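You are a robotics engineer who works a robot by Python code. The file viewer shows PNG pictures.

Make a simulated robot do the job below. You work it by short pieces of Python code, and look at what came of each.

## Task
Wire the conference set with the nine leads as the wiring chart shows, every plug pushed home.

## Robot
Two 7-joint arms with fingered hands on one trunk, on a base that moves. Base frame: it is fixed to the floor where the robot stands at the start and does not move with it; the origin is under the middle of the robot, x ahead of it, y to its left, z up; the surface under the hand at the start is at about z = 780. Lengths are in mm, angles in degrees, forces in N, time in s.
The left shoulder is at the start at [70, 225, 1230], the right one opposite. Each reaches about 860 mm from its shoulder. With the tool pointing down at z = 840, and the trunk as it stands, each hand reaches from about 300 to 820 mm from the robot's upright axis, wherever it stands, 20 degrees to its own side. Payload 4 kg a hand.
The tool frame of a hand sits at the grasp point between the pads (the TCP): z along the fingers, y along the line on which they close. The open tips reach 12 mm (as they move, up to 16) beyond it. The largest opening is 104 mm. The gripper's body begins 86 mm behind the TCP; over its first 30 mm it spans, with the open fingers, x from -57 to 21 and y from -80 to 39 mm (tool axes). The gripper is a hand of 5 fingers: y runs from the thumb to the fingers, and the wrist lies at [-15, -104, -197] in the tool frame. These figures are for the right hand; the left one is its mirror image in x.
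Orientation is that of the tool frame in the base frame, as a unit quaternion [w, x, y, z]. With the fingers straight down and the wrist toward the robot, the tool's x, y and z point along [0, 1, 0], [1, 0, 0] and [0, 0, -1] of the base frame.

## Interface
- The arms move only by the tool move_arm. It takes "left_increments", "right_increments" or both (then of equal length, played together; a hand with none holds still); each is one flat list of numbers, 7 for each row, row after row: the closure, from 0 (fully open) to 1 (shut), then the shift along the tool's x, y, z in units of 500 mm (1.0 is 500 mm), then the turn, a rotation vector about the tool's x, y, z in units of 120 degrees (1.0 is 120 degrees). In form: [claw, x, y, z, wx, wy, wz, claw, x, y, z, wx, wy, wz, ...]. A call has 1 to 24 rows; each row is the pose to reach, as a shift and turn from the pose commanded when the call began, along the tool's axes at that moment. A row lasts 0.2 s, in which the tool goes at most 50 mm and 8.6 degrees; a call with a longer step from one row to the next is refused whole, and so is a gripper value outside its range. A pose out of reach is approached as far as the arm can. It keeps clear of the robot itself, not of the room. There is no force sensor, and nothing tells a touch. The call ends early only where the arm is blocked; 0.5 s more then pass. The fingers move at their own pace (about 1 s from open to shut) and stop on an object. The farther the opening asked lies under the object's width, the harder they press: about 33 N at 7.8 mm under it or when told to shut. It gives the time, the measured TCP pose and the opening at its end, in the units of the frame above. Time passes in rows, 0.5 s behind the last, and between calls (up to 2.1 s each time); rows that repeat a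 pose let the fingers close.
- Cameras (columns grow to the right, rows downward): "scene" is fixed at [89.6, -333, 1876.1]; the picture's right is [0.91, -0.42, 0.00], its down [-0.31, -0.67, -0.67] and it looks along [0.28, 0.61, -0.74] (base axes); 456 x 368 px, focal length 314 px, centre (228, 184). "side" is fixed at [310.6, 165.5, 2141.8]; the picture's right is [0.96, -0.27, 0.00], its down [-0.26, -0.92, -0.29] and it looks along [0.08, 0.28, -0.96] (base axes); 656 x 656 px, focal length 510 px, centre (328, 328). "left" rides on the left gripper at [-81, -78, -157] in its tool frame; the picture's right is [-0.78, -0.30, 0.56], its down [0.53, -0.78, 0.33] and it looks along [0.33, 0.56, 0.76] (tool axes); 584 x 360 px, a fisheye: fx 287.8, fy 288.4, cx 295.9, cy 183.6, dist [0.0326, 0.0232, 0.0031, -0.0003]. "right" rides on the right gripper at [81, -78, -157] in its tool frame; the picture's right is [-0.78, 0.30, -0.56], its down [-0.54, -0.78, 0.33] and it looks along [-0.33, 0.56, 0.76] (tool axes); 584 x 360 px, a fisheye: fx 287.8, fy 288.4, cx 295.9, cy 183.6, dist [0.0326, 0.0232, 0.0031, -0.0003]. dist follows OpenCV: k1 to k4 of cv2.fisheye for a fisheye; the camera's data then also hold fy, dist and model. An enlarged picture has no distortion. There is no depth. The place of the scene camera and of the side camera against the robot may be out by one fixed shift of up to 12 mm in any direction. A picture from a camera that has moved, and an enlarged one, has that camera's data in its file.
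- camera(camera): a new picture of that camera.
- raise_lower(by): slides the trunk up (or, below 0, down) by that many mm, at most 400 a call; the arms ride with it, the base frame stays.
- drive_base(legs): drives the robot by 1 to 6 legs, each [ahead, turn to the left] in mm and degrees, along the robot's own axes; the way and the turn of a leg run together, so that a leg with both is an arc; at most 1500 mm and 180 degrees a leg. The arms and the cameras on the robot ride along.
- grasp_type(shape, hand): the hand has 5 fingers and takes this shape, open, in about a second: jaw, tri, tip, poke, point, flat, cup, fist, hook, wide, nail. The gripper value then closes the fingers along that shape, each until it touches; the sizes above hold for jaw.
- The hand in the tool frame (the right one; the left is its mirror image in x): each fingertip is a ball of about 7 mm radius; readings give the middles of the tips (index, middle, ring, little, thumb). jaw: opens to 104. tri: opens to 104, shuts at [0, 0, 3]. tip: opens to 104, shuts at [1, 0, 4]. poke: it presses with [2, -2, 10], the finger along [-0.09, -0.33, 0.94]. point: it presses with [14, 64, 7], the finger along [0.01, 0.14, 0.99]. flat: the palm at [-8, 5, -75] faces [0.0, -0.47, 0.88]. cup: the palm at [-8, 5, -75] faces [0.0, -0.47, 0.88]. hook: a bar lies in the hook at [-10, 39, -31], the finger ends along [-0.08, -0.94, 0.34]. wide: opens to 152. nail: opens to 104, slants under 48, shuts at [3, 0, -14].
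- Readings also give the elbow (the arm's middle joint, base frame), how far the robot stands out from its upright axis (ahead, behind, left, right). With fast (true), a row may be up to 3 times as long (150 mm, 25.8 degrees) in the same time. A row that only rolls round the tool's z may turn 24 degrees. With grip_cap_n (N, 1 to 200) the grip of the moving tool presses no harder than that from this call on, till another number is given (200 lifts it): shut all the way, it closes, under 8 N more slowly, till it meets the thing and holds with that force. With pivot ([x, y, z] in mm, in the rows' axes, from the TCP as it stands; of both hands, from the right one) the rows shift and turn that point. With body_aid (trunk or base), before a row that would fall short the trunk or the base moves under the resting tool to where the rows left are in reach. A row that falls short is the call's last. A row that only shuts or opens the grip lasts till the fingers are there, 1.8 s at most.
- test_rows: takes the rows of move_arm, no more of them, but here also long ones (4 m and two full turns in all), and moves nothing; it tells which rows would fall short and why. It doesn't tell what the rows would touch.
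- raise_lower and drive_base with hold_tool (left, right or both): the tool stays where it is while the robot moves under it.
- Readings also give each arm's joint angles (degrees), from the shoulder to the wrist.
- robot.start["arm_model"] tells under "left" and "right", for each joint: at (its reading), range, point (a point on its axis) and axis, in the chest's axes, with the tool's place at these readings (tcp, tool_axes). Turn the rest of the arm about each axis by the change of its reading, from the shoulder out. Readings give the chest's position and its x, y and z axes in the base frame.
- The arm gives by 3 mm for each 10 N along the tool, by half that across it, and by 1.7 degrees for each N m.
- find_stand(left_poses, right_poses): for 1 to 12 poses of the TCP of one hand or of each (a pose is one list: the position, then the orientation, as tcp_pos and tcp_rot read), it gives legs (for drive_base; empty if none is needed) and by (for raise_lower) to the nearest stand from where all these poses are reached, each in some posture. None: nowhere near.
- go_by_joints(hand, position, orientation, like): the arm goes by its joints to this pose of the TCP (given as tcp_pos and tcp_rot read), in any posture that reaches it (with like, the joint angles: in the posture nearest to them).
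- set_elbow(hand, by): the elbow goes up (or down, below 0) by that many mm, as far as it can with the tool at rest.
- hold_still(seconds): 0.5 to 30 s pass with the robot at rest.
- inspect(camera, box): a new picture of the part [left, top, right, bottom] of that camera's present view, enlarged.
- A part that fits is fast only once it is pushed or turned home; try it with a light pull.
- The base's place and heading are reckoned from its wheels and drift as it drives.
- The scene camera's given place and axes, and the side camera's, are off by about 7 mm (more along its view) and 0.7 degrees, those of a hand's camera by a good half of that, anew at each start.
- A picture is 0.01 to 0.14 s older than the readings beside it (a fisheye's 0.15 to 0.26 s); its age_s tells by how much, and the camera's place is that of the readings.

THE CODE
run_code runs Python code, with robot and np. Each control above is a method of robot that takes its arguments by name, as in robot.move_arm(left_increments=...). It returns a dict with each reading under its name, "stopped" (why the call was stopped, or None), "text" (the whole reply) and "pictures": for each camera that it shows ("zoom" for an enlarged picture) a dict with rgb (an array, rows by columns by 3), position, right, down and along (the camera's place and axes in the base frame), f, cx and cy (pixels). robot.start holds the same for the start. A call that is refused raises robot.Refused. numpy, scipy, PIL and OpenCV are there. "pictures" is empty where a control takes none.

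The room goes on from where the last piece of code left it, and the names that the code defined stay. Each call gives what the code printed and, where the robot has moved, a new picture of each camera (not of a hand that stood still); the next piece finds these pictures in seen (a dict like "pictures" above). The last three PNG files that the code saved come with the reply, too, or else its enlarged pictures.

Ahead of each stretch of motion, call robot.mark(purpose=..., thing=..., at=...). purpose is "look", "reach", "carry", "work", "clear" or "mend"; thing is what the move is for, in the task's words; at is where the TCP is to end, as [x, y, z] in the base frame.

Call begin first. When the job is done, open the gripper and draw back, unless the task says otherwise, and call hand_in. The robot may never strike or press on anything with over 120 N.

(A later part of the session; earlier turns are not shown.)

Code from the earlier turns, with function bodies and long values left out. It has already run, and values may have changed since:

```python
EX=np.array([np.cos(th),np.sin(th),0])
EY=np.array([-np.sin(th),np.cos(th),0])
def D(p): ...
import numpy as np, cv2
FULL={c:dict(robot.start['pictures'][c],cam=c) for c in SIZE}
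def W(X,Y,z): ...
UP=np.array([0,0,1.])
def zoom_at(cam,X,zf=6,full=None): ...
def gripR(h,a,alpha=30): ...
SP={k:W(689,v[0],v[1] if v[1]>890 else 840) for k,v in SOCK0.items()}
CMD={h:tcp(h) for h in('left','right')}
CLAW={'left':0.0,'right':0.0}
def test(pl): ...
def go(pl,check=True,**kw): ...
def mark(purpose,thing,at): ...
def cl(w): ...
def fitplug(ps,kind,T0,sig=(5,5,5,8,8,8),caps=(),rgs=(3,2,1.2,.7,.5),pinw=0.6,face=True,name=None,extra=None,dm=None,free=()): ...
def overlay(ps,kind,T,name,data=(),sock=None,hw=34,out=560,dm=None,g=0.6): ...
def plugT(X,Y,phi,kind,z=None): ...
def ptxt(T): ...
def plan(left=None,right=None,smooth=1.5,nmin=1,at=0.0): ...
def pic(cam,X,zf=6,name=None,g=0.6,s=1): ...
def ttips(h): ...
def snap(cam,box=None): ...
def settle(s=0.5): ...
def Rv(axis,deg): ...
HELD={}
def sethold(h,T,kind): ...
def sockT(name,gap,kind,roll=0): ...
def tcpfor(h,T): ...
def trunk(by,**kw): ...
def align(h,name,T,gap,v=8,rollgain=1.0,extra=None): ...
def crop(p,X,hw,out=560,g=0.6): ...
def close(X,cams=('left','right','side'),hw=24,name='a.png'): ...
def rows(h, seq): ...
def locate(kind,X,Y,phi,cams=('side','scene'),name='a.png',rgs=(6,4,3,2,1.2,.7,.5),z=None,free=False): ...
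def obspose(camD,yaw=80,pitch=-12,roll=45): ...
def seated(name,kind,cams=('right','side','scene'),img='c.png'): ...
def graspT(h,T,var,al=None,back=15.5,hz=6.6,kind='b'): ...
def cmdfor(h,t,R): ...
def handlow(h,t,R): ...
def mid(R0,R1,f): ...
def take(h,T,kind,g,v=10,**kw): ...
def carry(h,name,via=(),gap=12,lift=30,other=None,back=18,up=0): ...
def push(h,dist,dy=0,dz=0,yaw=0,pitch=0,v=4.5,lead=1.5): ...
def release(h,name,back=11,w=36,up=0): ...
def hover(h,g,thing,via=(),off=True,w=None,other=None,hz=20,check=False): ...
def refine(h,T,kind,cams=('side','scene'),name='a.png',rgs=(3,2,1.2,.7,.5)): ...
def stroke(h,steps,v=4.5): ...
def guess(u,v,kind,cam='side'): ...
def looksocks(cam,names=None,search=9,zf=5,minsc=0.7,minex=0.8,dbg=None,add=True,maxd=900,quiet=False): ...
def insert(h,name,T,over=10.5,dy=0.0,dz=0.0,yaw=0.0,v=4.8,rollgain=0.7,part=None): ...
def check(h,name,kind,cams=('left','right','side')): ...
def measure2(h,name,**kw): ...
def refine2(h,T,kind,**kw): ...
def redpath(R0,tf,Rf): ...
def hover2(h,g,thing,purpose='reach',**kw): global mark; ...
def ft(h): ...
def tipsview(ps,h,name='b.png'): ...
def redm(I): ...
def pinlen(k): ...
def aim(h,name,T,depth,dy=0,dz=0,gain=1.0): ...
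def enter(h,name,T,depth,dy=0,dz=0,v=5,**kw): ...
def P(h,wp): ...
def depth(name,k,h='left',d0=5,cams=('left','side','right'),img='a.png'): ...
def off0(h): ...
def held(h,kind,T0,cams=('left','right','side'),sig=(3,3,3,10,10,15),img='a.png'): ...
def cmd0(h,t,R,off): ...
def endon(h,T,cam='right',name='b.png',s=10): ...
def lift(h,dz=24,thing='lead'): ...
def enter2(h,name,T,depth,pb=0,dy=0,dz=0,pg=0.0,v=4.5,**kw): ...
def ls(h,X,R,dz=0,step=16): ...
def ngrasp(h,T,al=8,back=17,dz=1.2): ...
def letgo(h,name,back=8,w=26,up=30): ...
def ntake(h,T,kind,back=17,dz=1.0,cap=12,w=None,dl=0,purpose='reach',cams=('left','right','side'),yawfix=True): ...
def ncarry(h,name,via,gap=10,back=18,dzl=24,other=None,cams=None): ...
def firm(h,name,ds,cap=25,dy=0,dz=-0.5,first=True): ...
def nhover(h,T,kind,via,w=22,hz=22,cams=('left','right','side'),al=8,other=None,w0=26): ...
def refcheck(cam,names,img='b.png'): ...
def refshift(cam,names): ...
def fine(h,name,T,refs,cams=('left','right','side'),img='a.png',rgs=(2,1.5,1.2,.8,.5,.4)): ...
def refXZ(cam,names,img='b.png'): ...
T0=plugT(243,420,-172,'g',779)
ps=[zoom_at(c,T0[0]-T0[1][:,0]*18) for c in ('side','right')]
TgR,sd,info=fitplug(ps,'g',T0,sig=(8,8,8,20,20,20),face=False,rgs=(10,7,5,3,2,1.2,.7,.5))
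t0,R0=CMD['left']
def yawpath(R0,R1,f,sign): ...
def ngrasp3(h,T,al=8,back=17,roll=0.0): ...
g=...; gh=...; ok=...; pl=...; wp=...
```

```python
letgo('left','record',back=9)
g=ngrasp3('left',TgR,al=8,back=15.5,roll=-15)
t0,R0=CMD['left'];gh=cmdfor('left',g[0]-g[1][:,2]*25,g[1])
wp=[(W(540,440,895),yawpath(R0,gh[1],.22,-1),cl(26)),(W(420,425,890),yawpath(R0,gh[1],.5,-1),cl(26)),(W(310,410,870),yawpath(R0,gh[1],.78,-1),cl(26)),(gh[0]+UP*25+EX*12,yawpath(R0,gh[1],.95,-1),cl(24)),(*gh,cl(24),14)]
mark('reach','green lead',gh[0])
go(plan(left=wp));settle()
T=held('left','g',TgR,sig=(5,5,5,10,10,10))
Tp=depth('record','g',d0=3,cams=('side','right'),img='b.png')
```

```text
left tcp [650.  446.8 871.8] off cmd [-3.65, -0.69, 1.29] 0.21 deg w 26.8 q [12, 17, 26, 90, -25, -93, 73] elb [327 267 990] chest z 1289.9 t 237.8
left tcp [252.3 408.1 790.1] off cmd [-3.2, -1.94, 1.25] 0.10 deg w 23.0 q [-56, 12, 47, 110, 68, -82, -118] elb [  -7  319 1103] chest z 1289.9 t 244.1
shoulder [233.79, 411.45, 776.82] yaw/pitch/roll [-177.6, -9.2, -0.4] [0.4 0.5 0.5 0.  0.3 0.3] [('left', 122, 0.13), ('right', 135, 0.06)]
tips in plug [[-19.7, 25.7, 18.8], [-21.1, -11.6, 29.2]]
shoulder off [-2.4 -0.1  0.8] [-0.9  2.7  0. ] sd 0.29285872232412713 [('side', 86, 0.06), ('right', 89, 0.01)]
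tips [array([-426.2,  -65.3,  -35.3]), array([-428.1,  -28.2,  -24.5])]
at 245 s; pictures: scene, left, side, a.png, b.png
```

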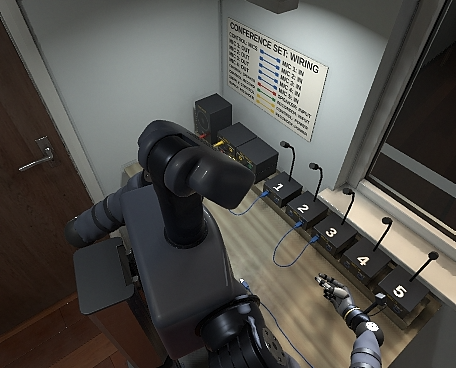

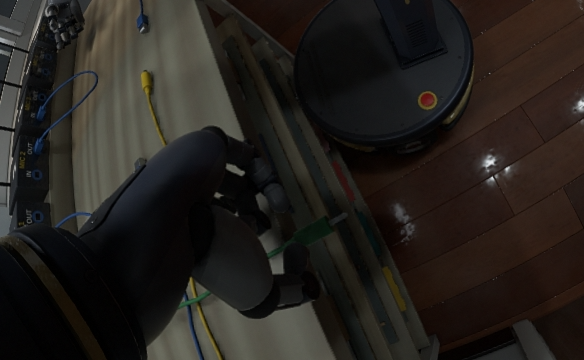

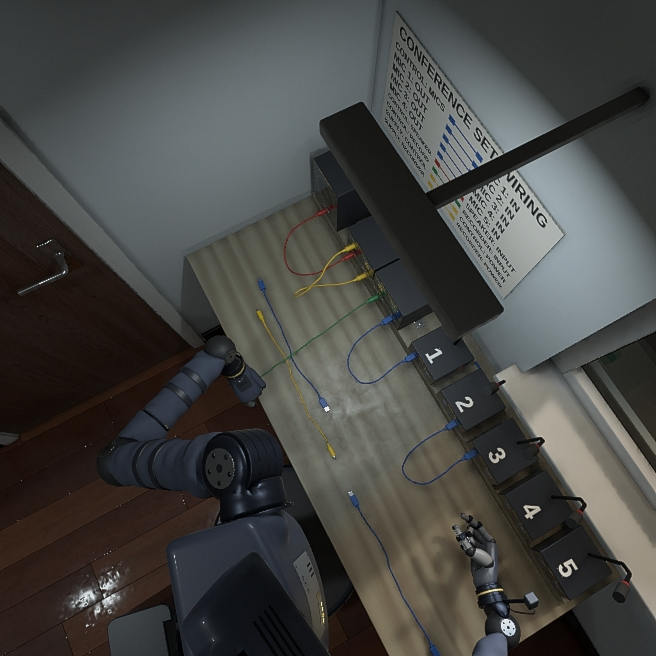

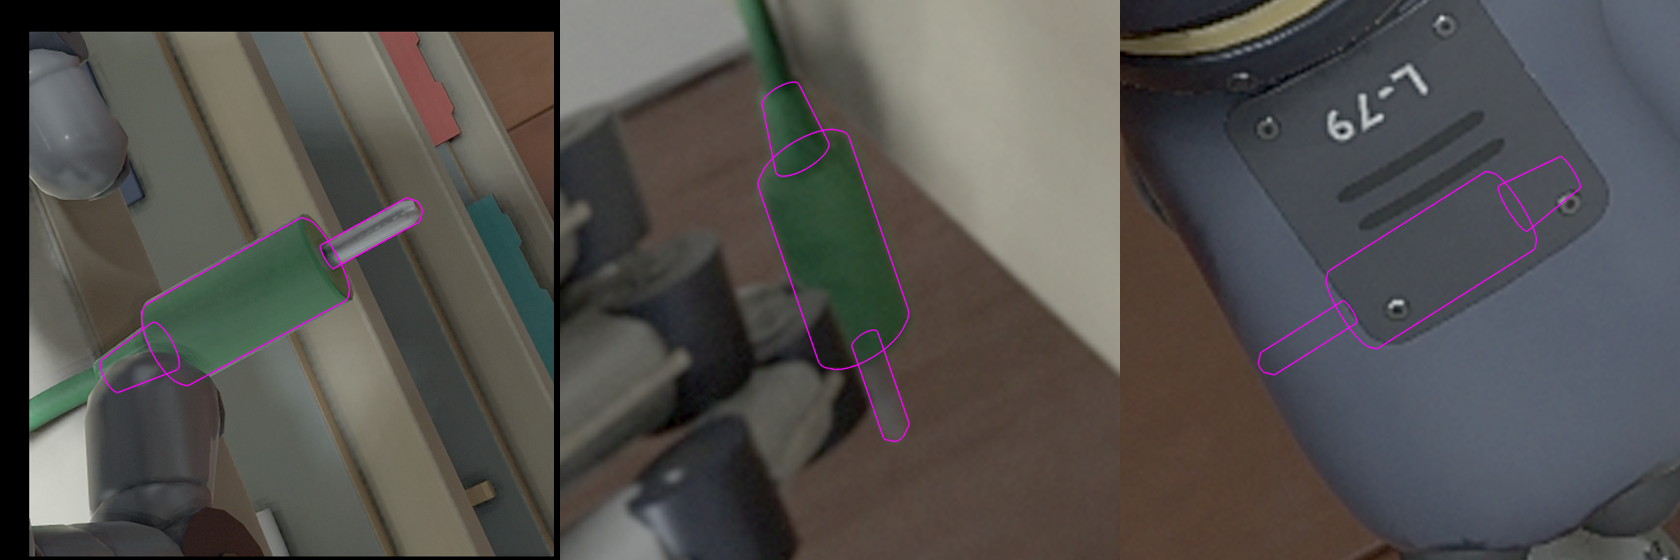

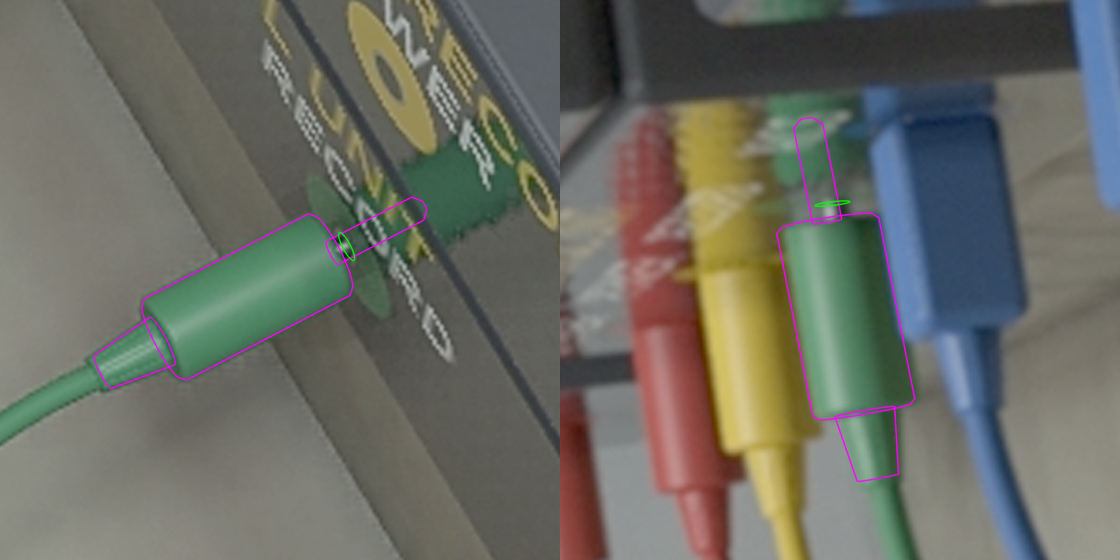

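```python
t0,R0=CMD['left'];a=T[1][:,0];m=np.mean(ttips('left'),0)
tgt=T[0]-a*16-R0[:,2]*0.8;d=tgt-m;dz=R0[:,2]*(d@R0[:,2]);dl=d-dz;c=CLAW['left']
print(np.round(D(d),1))
mark('reach','green lead',t0+d)
go(P('left',[(t0+dl*f+dz*z,R0,c) for f,z in ((.7,.2),(1,.55),(1,.87),(1,1),(1,1))]+[(t0+d,R0,1.0)]),grip_cap_n=12)
settle();print(ft('left'))
Tq=held('left','g',T,cams=('left','right'),sig=(2,2,2,4,4,4),img='b.png')
def handframe(h,T):
    a=T[1][:,0];u=-CMD[h][1][:,2];u=u-a*(u@a);u/=np.linalg.norm(u);return (T[0],np.array([a,np.cross(u,a),u]).T)
sethold('left',handframe('left',Tq),'g')
tg=cmdfor('left',*tcpfor('left',sockT('rinput',14,'g',0)));t0,R0=CMD['left']
wp=[(t0+UP*25+EX*6,R0,None,10),(W(305,365,860),yawpath(R0,tg[1],.2,1)),(W(400,295,925),yawpath(R0,tg[1],.5,1)),(W(520,325,940),yawpath(R0,tg[1],.8,1)),(tg[0]-EX*20,yawpath(R0,tg[1],.98,1)),(*tg,None,14)]
pl=plan(left=wp);ok=test(pl);print(len(pl['left'][0]),ok,handlow('left',*tg))
```

```text
[ -0.8   7.  -23.5]
left tcp [252.4 416.1 765.5] off cmd [-2.31, -0.95, 0.18] 0.14 deg w 8.5 q [-54, 12, 46, 105, 66, -80, -121] elb [   0  316 1090] chest z 1290.3 t 246.7
(array([ -4.9,   9.1, -12.8]), array([ -1.4, -13. , -16.1]), 22.6, 6.8)
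shoulder [236.75, 415.09, 779.37] yaw/pitch/roll [179.3, -11.6, -1.0] [0.6 0.6 1.4 0.  3.3 0.9] [('left', 82, 0.09)]
tips in plug [[-11.1, 11.5, -6.2], [-14.4, -9.4, 1.9]]
['left hand would fall short: row 13, 14, 15 (row 13: joint 4 at its end (1 is at the shoulder); short by 17.0 mm and 8.0 degrees; another posture of the arm reaches the last pose; with body_aid the robot looks for a place from which the rows are in reach)']
29 False {'cam': [698, 301, 1080], 'wrist': [595, 278, 1091], 'idxPIP': [637, 420, 930], 'littleDIP': [590, 381, 931]}
at 247 s; pictures: scene, left, side, b.png
```

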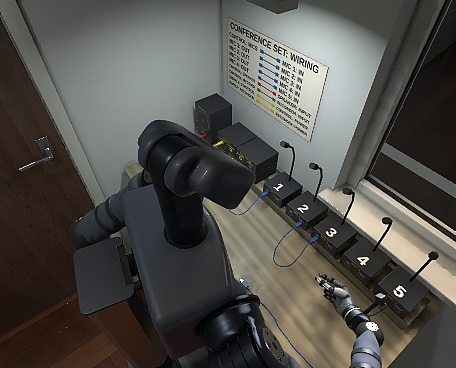

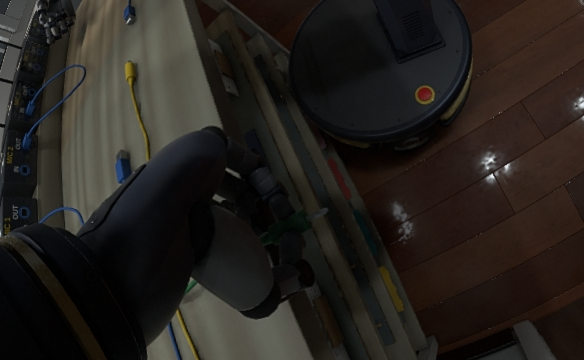

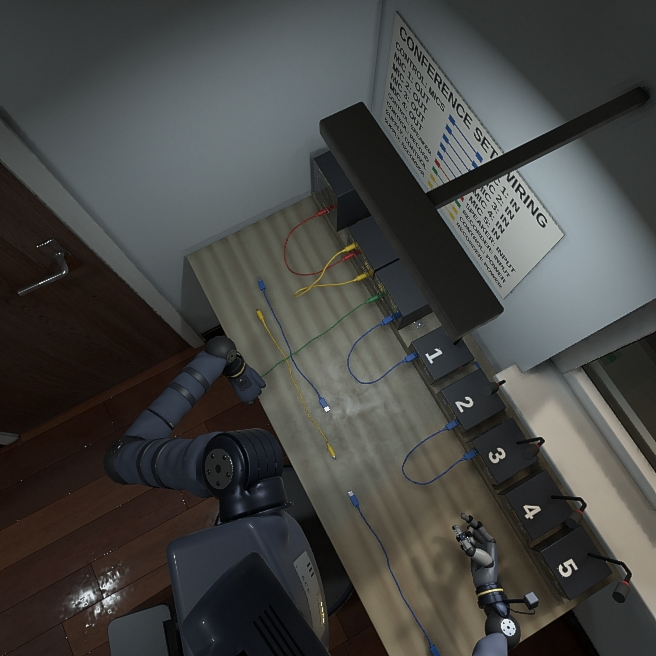

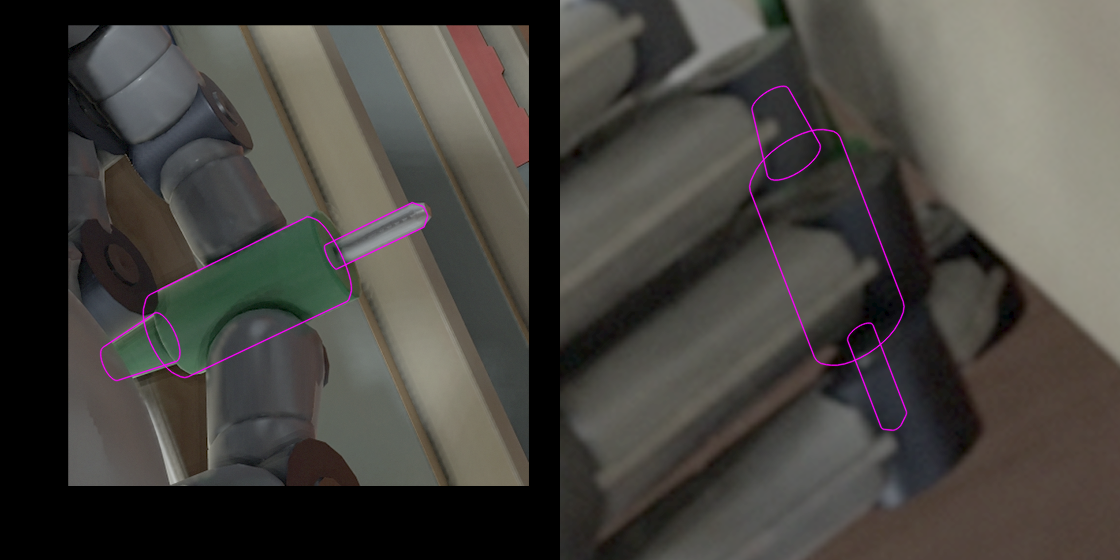

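```python
Th=handframe('left',T);m=np.mean(ttips('left'),0);Th=(Th[0]+Th[1][:,1]*((m-Th[0])@Th[1][:,1]),Th[1])
print([np.round(Th[1].T@(x-Th[0]),1).tolist() for x in ttips('left')])
sethold('left',Th,'g')
tg=cmdfor('left',*tcpfor('left',sockT('rinput',14,'g',0)));t0,R0=CMD['left']
wp=[(t0+UP*25+EX*6,R0,None,10),(W(320,375,835),yawpath(R0,tg[1],.2,1)),(W(440,315,865),yawpath(R0,tg[1],.5,1)),(W(545,335,900),yawpath(R0,tg[1],.8,1)),(tg[0]-EX*20,yawpath(R0,tg[1],.98,1)),(*tg,None,14)]
pl=plan(left=wp)
mark('carry','green lead',tg[0])
if go(pl):
    print(ft('left'));T,ps=measure2('left','rinput')
    T=fine('left','rinput',T,['mics','record'][:1]+['cpower','m1in'],img='b.png')
```

```text
[[-14.2, 11.0, -1.5], [-18.3, -11.0, 1.4]]
left tcp [630.3 381.  901.7] off cmd [-3.51, -0.69, 0.98] 0.29 deg w 6.2 q [9, 13, 21, 103, -28, -102, 73] elb [309 241 976] chest z 1290.0 t 254.2
(array([ -3.5,   9. , -13.8]), array([ -2.5, -12.8, -15.5]), 21.9, 6.2)
left 0 [-0.0, 0.0, 0.0, 0.0, -0.0, 0.0] | right 3 [0.6, -0.38, 1.82, 0.04, 0.11, 0.05] | 
tip off socket (X,Y,z) [-19.29, -1.82, -2.1]  yaw/pitch/roll [-3.7, -1.6, 0.0] sd [0.3, 1.0, 0.3, 0.0, 0.4, 0.6] [('left', 73, 0.11), ('right', 114, 0.14)] [[-0.7, -0.2, 0.4], [0.0, 0.0, -0.1], [0.0, 0.0, 0.0]]
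moved in hand [-3.4, -1.5, -2.0] [0.0, 1.7, -4.0] tips in plug [[-13.2, 11.6, 0.9], [-13.1, -10.3, 2.5]]
  ref mics [-0.5 -2.   0. ] [('left', 91, 0.15)]
  ref cpower [-0.6  0.1  0. ] [('left', 62, 0.05)]
tip off [-19.   -0.8  -2.4] [-3.9 -1.5  0. ] [0.3 0.4 0.4 0.  0.3 0.5] [('left', 82, 0.11), ('right', 114, 0.09)]
at 255 s; pictures: scene, left, side, a.png, b.png
```

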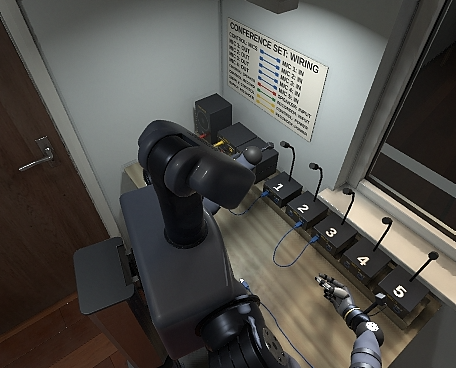

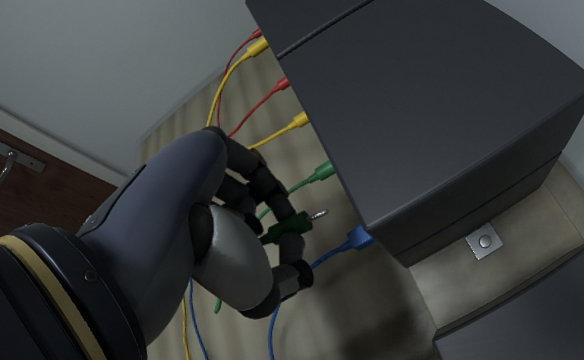

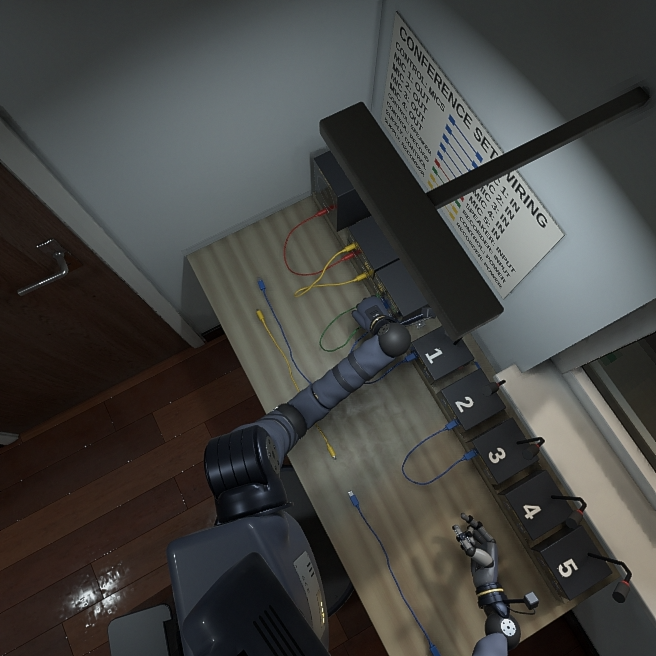

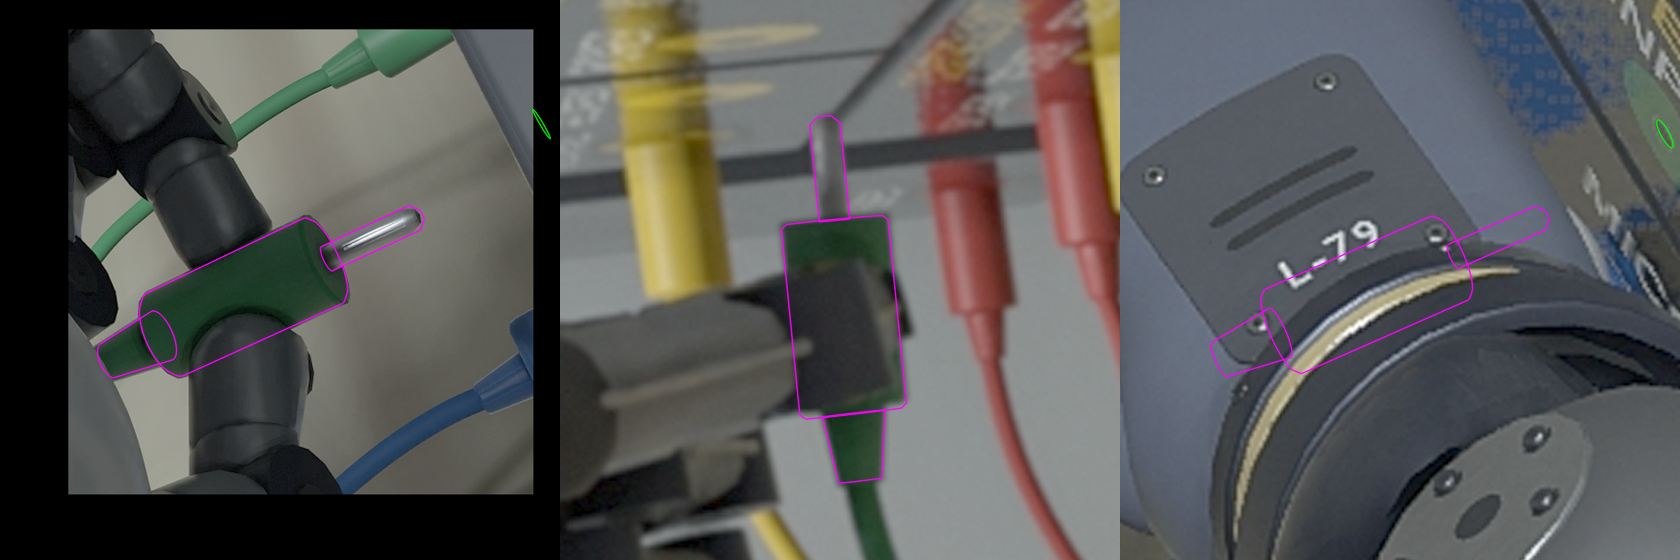

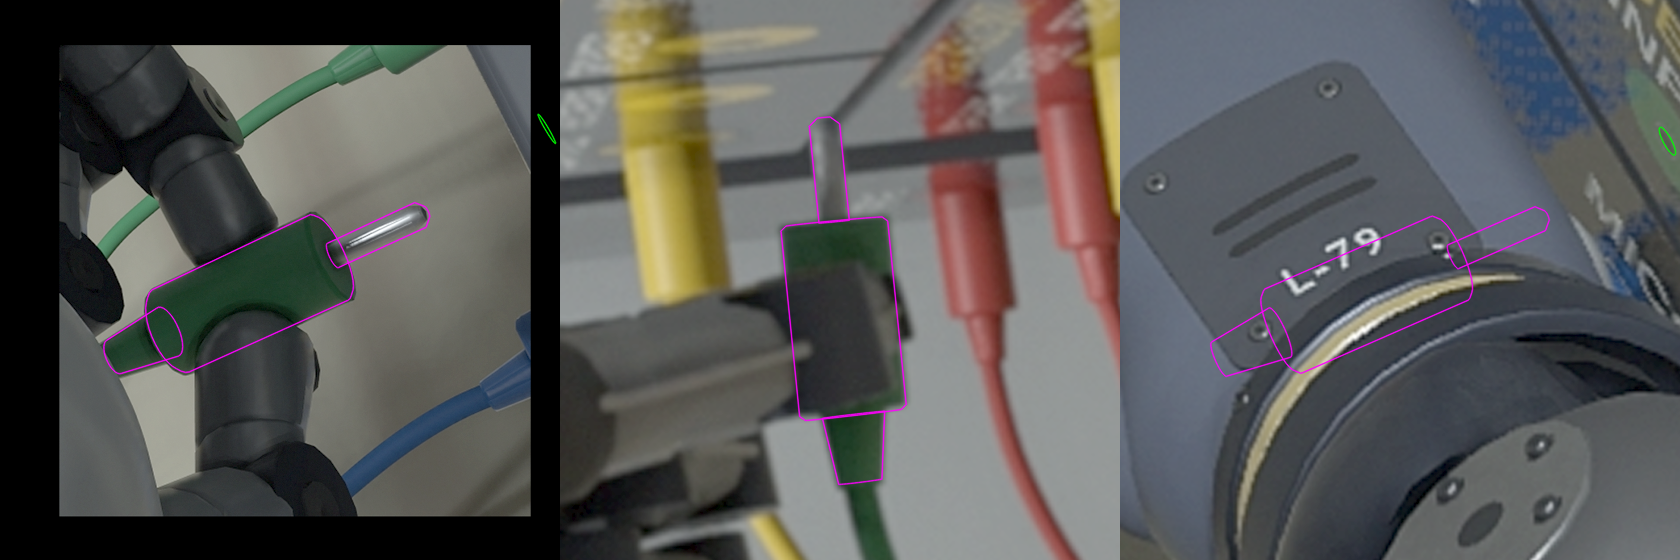

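```python
sh=refshift('left',['record','cspk','sctl'])
print(D(refXZ('right',['sctl','mics'])))
```

```text
ref record [-3.1 -0.7  0. ] [('left', 67, 0.09)]
  ref cspk [-0.8 -0.   0. ] [('left', 62, 0.17)]
  ref sctl [-0.7  0.3  0. ] [('left', 87, 0.03)]
  ref sctl [-0.   0.   0.4] [('right', 39, 0.04)]
  ref mics [ 0.6 -0.   0.3] [('right', 79, 0.16)]
[-0.3  0.  -0.4]
at 255 s; pictures: b.png
```

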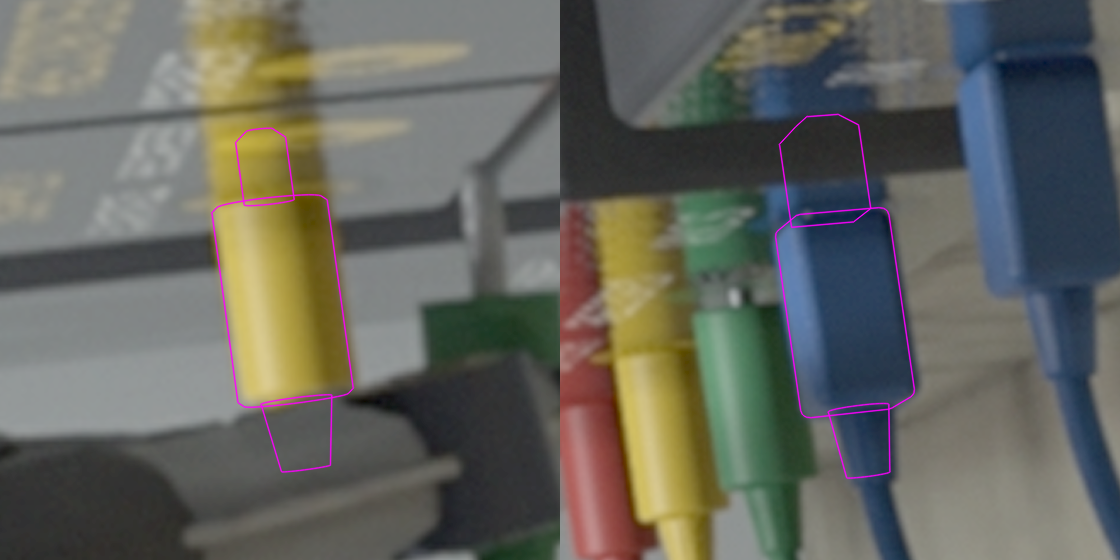

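```python
enter2('left','rinput',T,6,pb=0,pg=1.0,dy=0.3,dz=0.1,v=3.5);settle();print(ft('left'))
for c in ('left','right','side'): FULL[c]=snap(c)
T4=fine('left','rinput',sockT('rinput',-4.5,'g',0),['record','cpower'],cams=('right','left'),rgs=(5,3,2,1.2,.7,.5))
```

```text
left tcp [654.9 378.8 903.6] off cmd [-4.1, -2.16, 1.09] 0.08 deg w 6.2 q [14, 13, 20, 98, -30, -102, 76] elb [333 236 982] chest z 1289.2 t 256.8
(array([ -3.5,   9. , -13.8]), array([ -1.8, -12.6, -14.8]), 21.7, 6.2)
tip off [ 3.2 -2.2  0.6] [-0.7  0.6  0. ] [0.3 0.4 0.4 0.  0.4 1.1] [('right', 101, 0.13), ('left', 31, 0.13)]
at 257 s; pictures: scene, left, side, a.png
```

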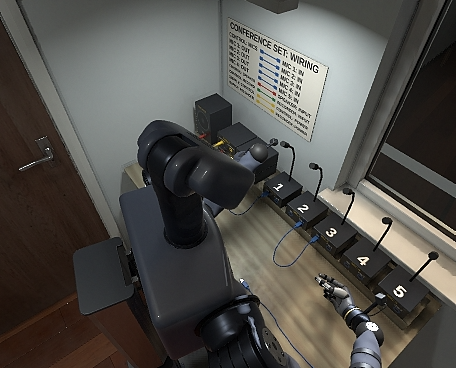

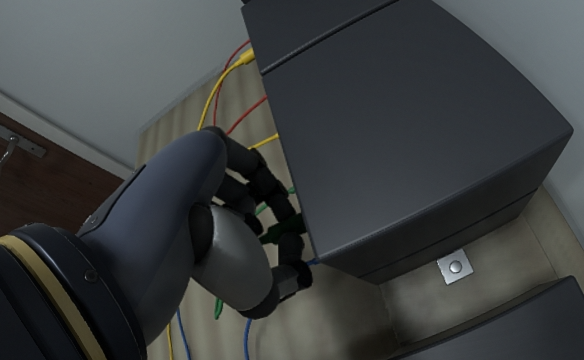

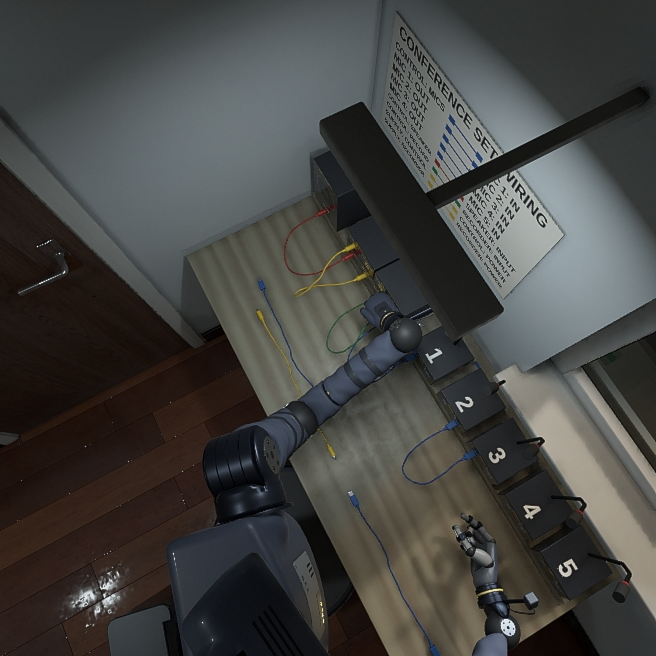

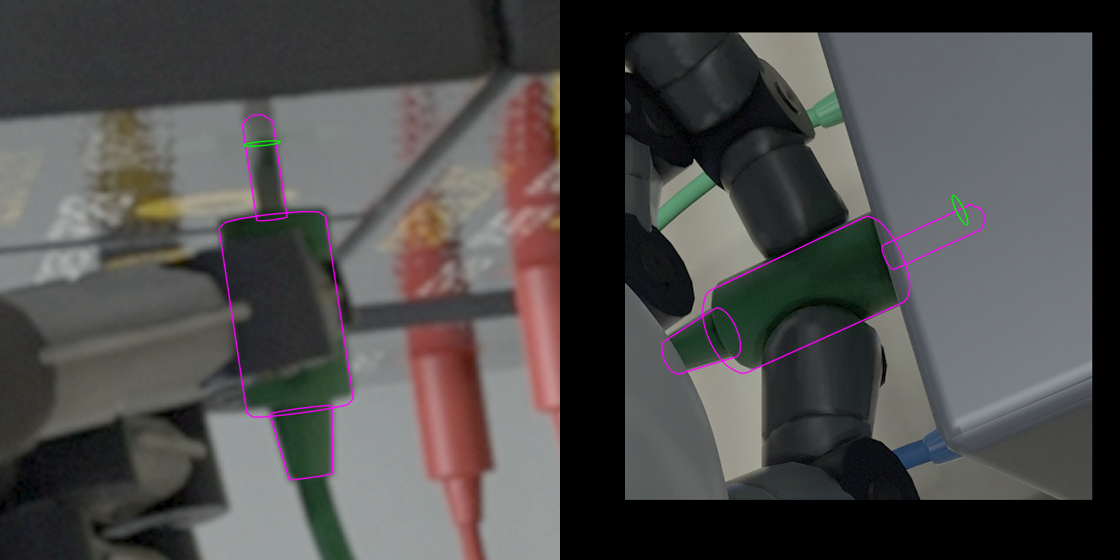

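```python
firm('left','rinput',(2.5,6,10,14,17,19),dz=-0.3,dy=0.4);settle()
for c in ('left','right','side'): FULL[c]=snap(c)
T4=fine('left','rinput',sockT('rinput',-13,'g',0),[],cams=('right','left'),rgs=(3,2,1.2,.7,.5))
```

```text
left tcp [668.9 380.6 903.7] off cmd [-9.07, -0.81, 1.49] 0.59 deg w 4.4 q [16, 13, 20, 94, -30, -101, 77] elb [346 233 984] chest z 1291.0 t 259.1
(array([ -4.1,   7.8, -12.7]), array([  0.8, -11.3, -15.9]), 20.0, 4.4)
tip off [16.7 -0.2  0.1] [ 0.1 -0.3  0. ] [0.4 1.  0.6 0.  1.1 2.7] [('right', 45, 0.14), ('left', 1, 0.0)]
at 260 s; pictures: scene, left, side, a.png
```

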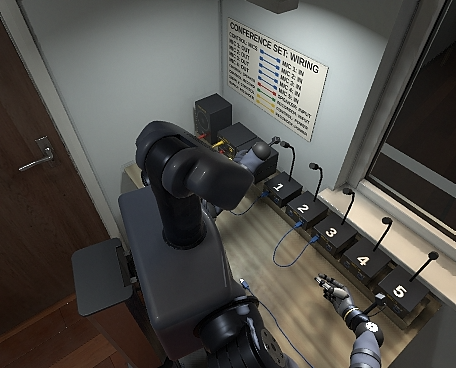

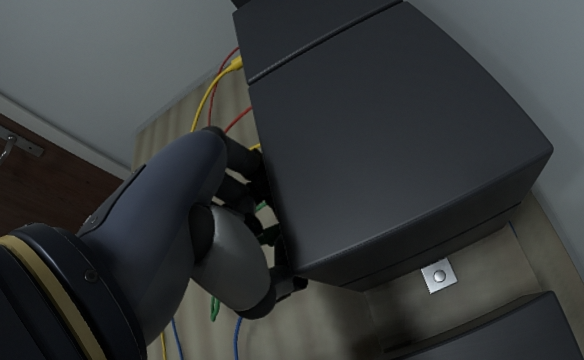

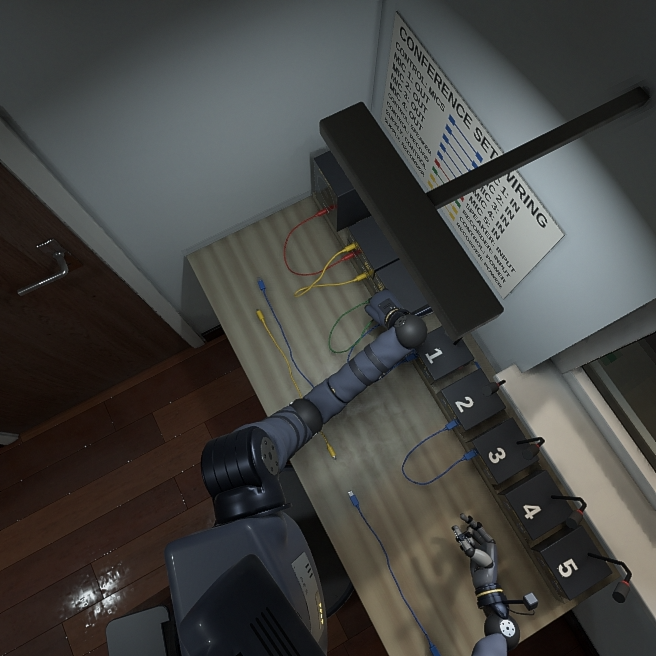

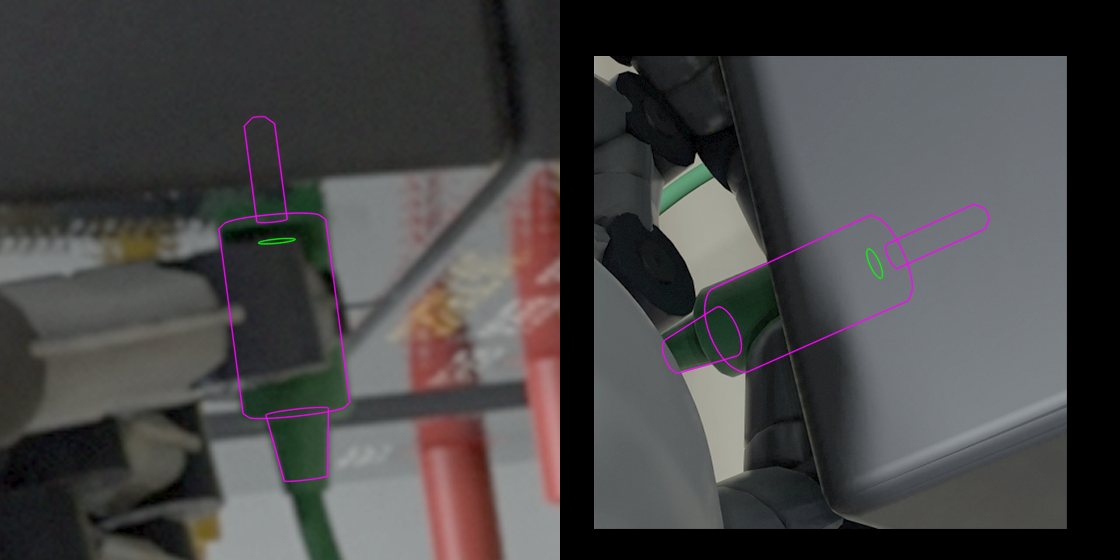

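```python
letgo('left','rinput',back=8,w=24,up=24)
Tr=(SP['record']-EX*2.6,np.array([EX,EY,UP]).T)
g=ngrasp3('left',Tr,al=10,back=18,roll=-10)
t0,R0=CMD['left'];gc=cmdfor('left',g[0]-g[1][:,2]*1.0,g[1]);zt=g[1][:,2]
wp=[(W(650,430,935),mid(R0,gc[1],.6),cl(20)),(gc[0]-zt*62,gc[1],cl(20)),(gc[0]-zt*22,gc[1],cl(20),18),(*gc,cl(20),9)]
mark('reach','green lead',gc[0])
go(plan(left=wp,smooth=1.2));settle()
Tp=depth('record','g',d0=2.6,cams=('right','left'))
seated('rinput','g',cams=('right','side'))
```

```text
left tcp [661.8 380.7 928.5] off cmd [-2.11, -0.66, 2.29] 0.31 deg w 25.1 q [16, 14, 20, 99, -30, -105, 75] elb [348 239 986] chest z 1290.7 t 261.1
left tcp [656.4 441.8 838.2] off cmd [-2.93, -1.23, 0.02] 0.30 deg w 19.4 q [11, 16, 33, 87, -15, -87, 71] elb [321 261 983] chest z 1290.2 t 263.1
shoulder off [-1.8  0.1  0.1] [ 0.6  2.5 -0. ] sd 0.5884157972191402 [('right', 40, 0.16)]
tips [array([-20. ,  17.9,  -4.9]), array([-20.8, -17.6,   3.9])]
rinput shoulder off socket [0.42, 0.02, -0.21] [-0.0, 0.4, 0.0] sd 0.48 [('right', 80, 0.08), ('side', 19, 0.06)]
at 264 s; pictures: scene, left, side, a.png, c.png
```

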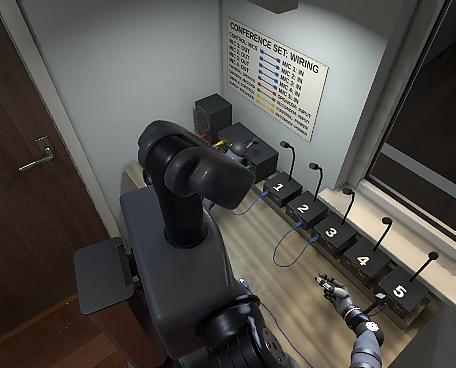

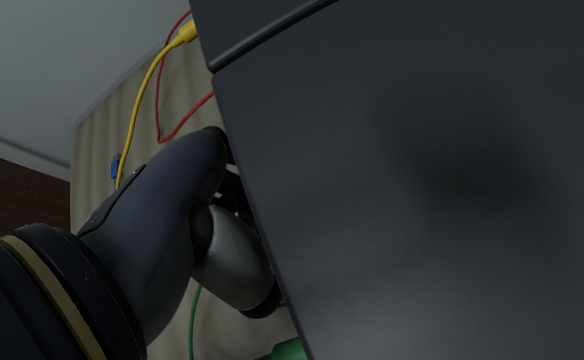

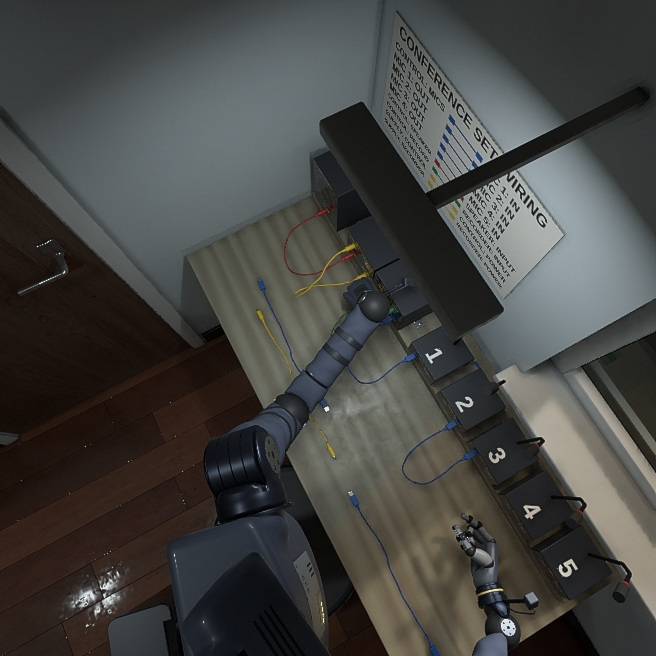

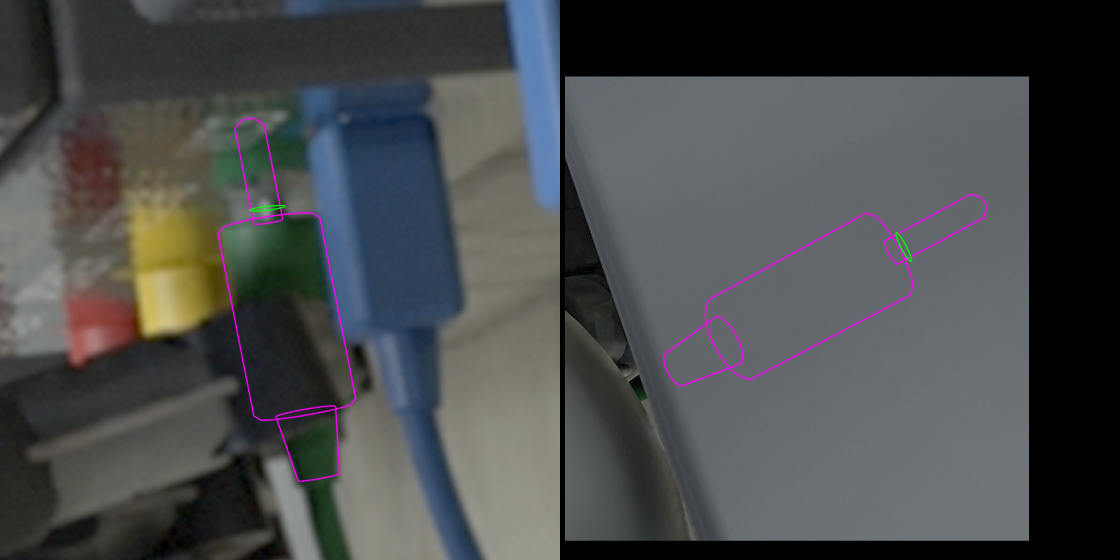

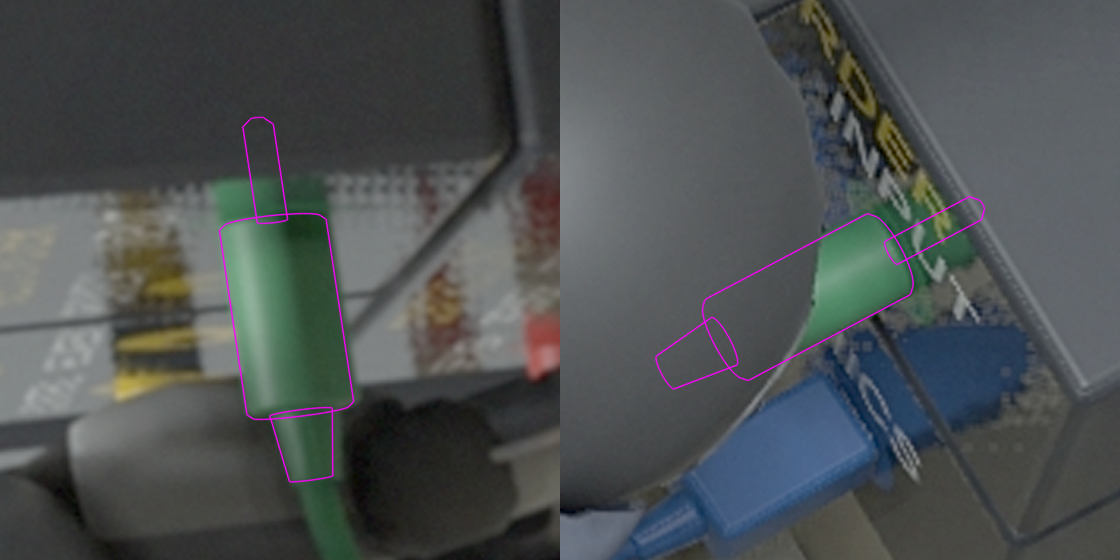

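```python
t0,R0=CMD['left'];t1=t0+UP*1.5+EX*1.5+EY*1.0;c=CLAW['left']
sethold('left',Tr,'g')
mark('work','green lead',t1+EX*11.5)
go(P('left',[(t1,R0,c),(t1,R0,1.0)]+[(t1+EX*d,R0,1.0) for d in (3,6.5,9.5,11.5)]),grip_cap_n=25);settle();print(ft('left'))
Tp=depth('record','g',d0=0.5,cams=('right',))
```

```text
left tcp [661.7 443.9 840.3] off cmd [-10.64, -0.15, 0.62] 0.53 deg w 5.4 q [13, 16, 33, 85, -15, -86, 71] elb [331 260 987] chest z 1289.2 t 265.8
(array([ -4. ,   9.1, -12.9]), array([ -1.4, -11.8, -16. ]), 21.3, 5.4)
shoulder off [3.2 0.1 0.5] [ 0.6  2.  -0. ] sd 0.6062998378760293 [('right', 33, 0.12)]
tips [array([-17.8,  10.8,  -1.5]), array([-20.8,  -9.3,   4.8])]
at 266 s; pictures: scene, left, side, a.png
```

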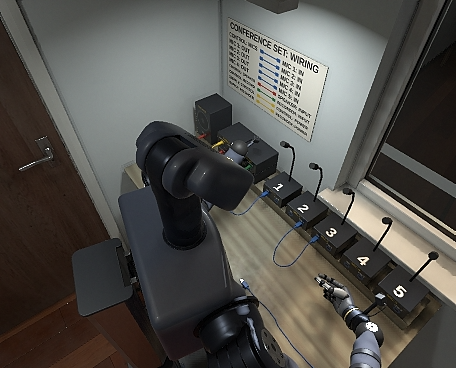

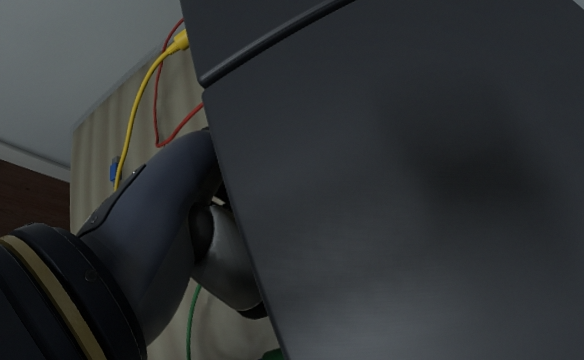

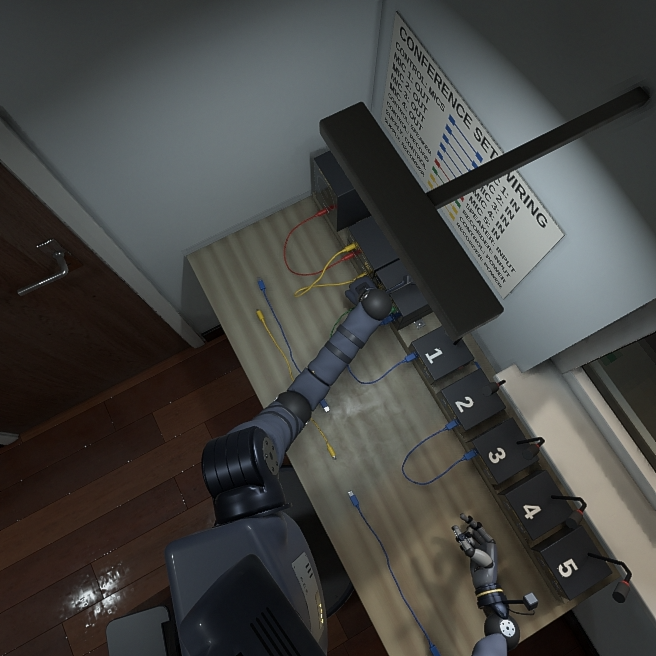

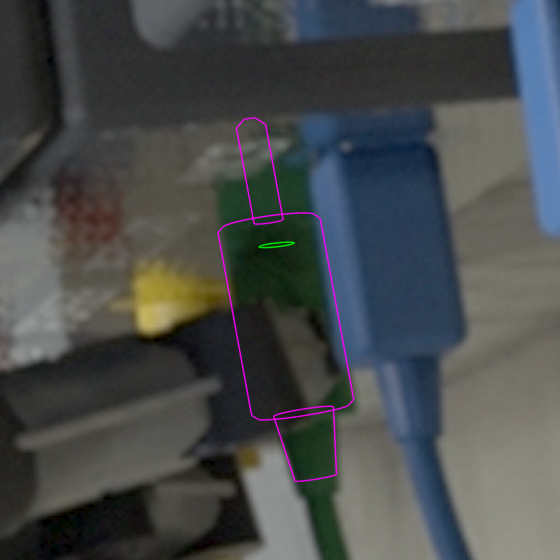

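```python
FULL['side']=snap('side')
gs=guess(261,317,'y');Ty=locate('y',*gs,cams=('side','right'),z=786.5,name='b.png')
t0,R0=CMD['left'];zt=R0[:,2];HELD.pop('left',None)
mark('clear','plug in record',t0-EX*10-zt*85)
go(P('left',[(t0-EX*5,R0,1.0),(t0-EX*8.5,R0,cl(21)),(t0-EX*9,R0,cl(21)),(t0-EX*10-zt*12,R0,cl(21)),(t0-EX*13-zt*40,R0,cl(21)),(t0-EX*22-zt*75,R0,cl(21))]))
T=nhover('left',Ty,'y',[((550,495,945),.25),((435,550,905),.7)],w0=22,cams=('left','right'))
seated('record','g',cams=('right','side'))
```

```text
guess [377.7 571.8 787. ] 90
shoulder [378.15, 586.06, 786.19] yaw/pitch/roll [90.0, 0.5, -0.0] centre [378.2 573.1 786.1] [('side', 138, 0.08), ('right', 77, 0.08)]
left tcp [633.1 456.5 913.8] off cmd [-4.24, -0.35, 1.39] 0.45 deg w 21.1 q [11, 18, 36, 99, -13, -99, 64] elb [324 275 989] chest z 1289.6 t 268.0
left tcp [377.5 566.6 794.3] off cmd [-3.88, -2.13, 0.11] 0.19 deg w 22.8 q [17, 13, 76, 77, -51, -102, 114] elb [341 249 989] chest z 1289.8 t 271.7
shoulder [378.0, 585.07, 785.77] yaw/pitch/roll [90.3, 0.2, -0.0] [0.5 0.4 0.4 0.  0.7 0.5] [('left', 109, 0.12), ('right', 77, 0.04)]
tips in plug [[-17.5, 19.9, 22.3], [-17.8, -18.4, 22.4]]
record shoulder off socket [-0.01, -0.09, 0.93] [0.3, 1.8, -0.0] sd 0.30 [('right', 82, 0.06), ('side', 79, 0.06)]
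at 272 s; pictures: scene, left, side, b.png, a.png, c.png
```

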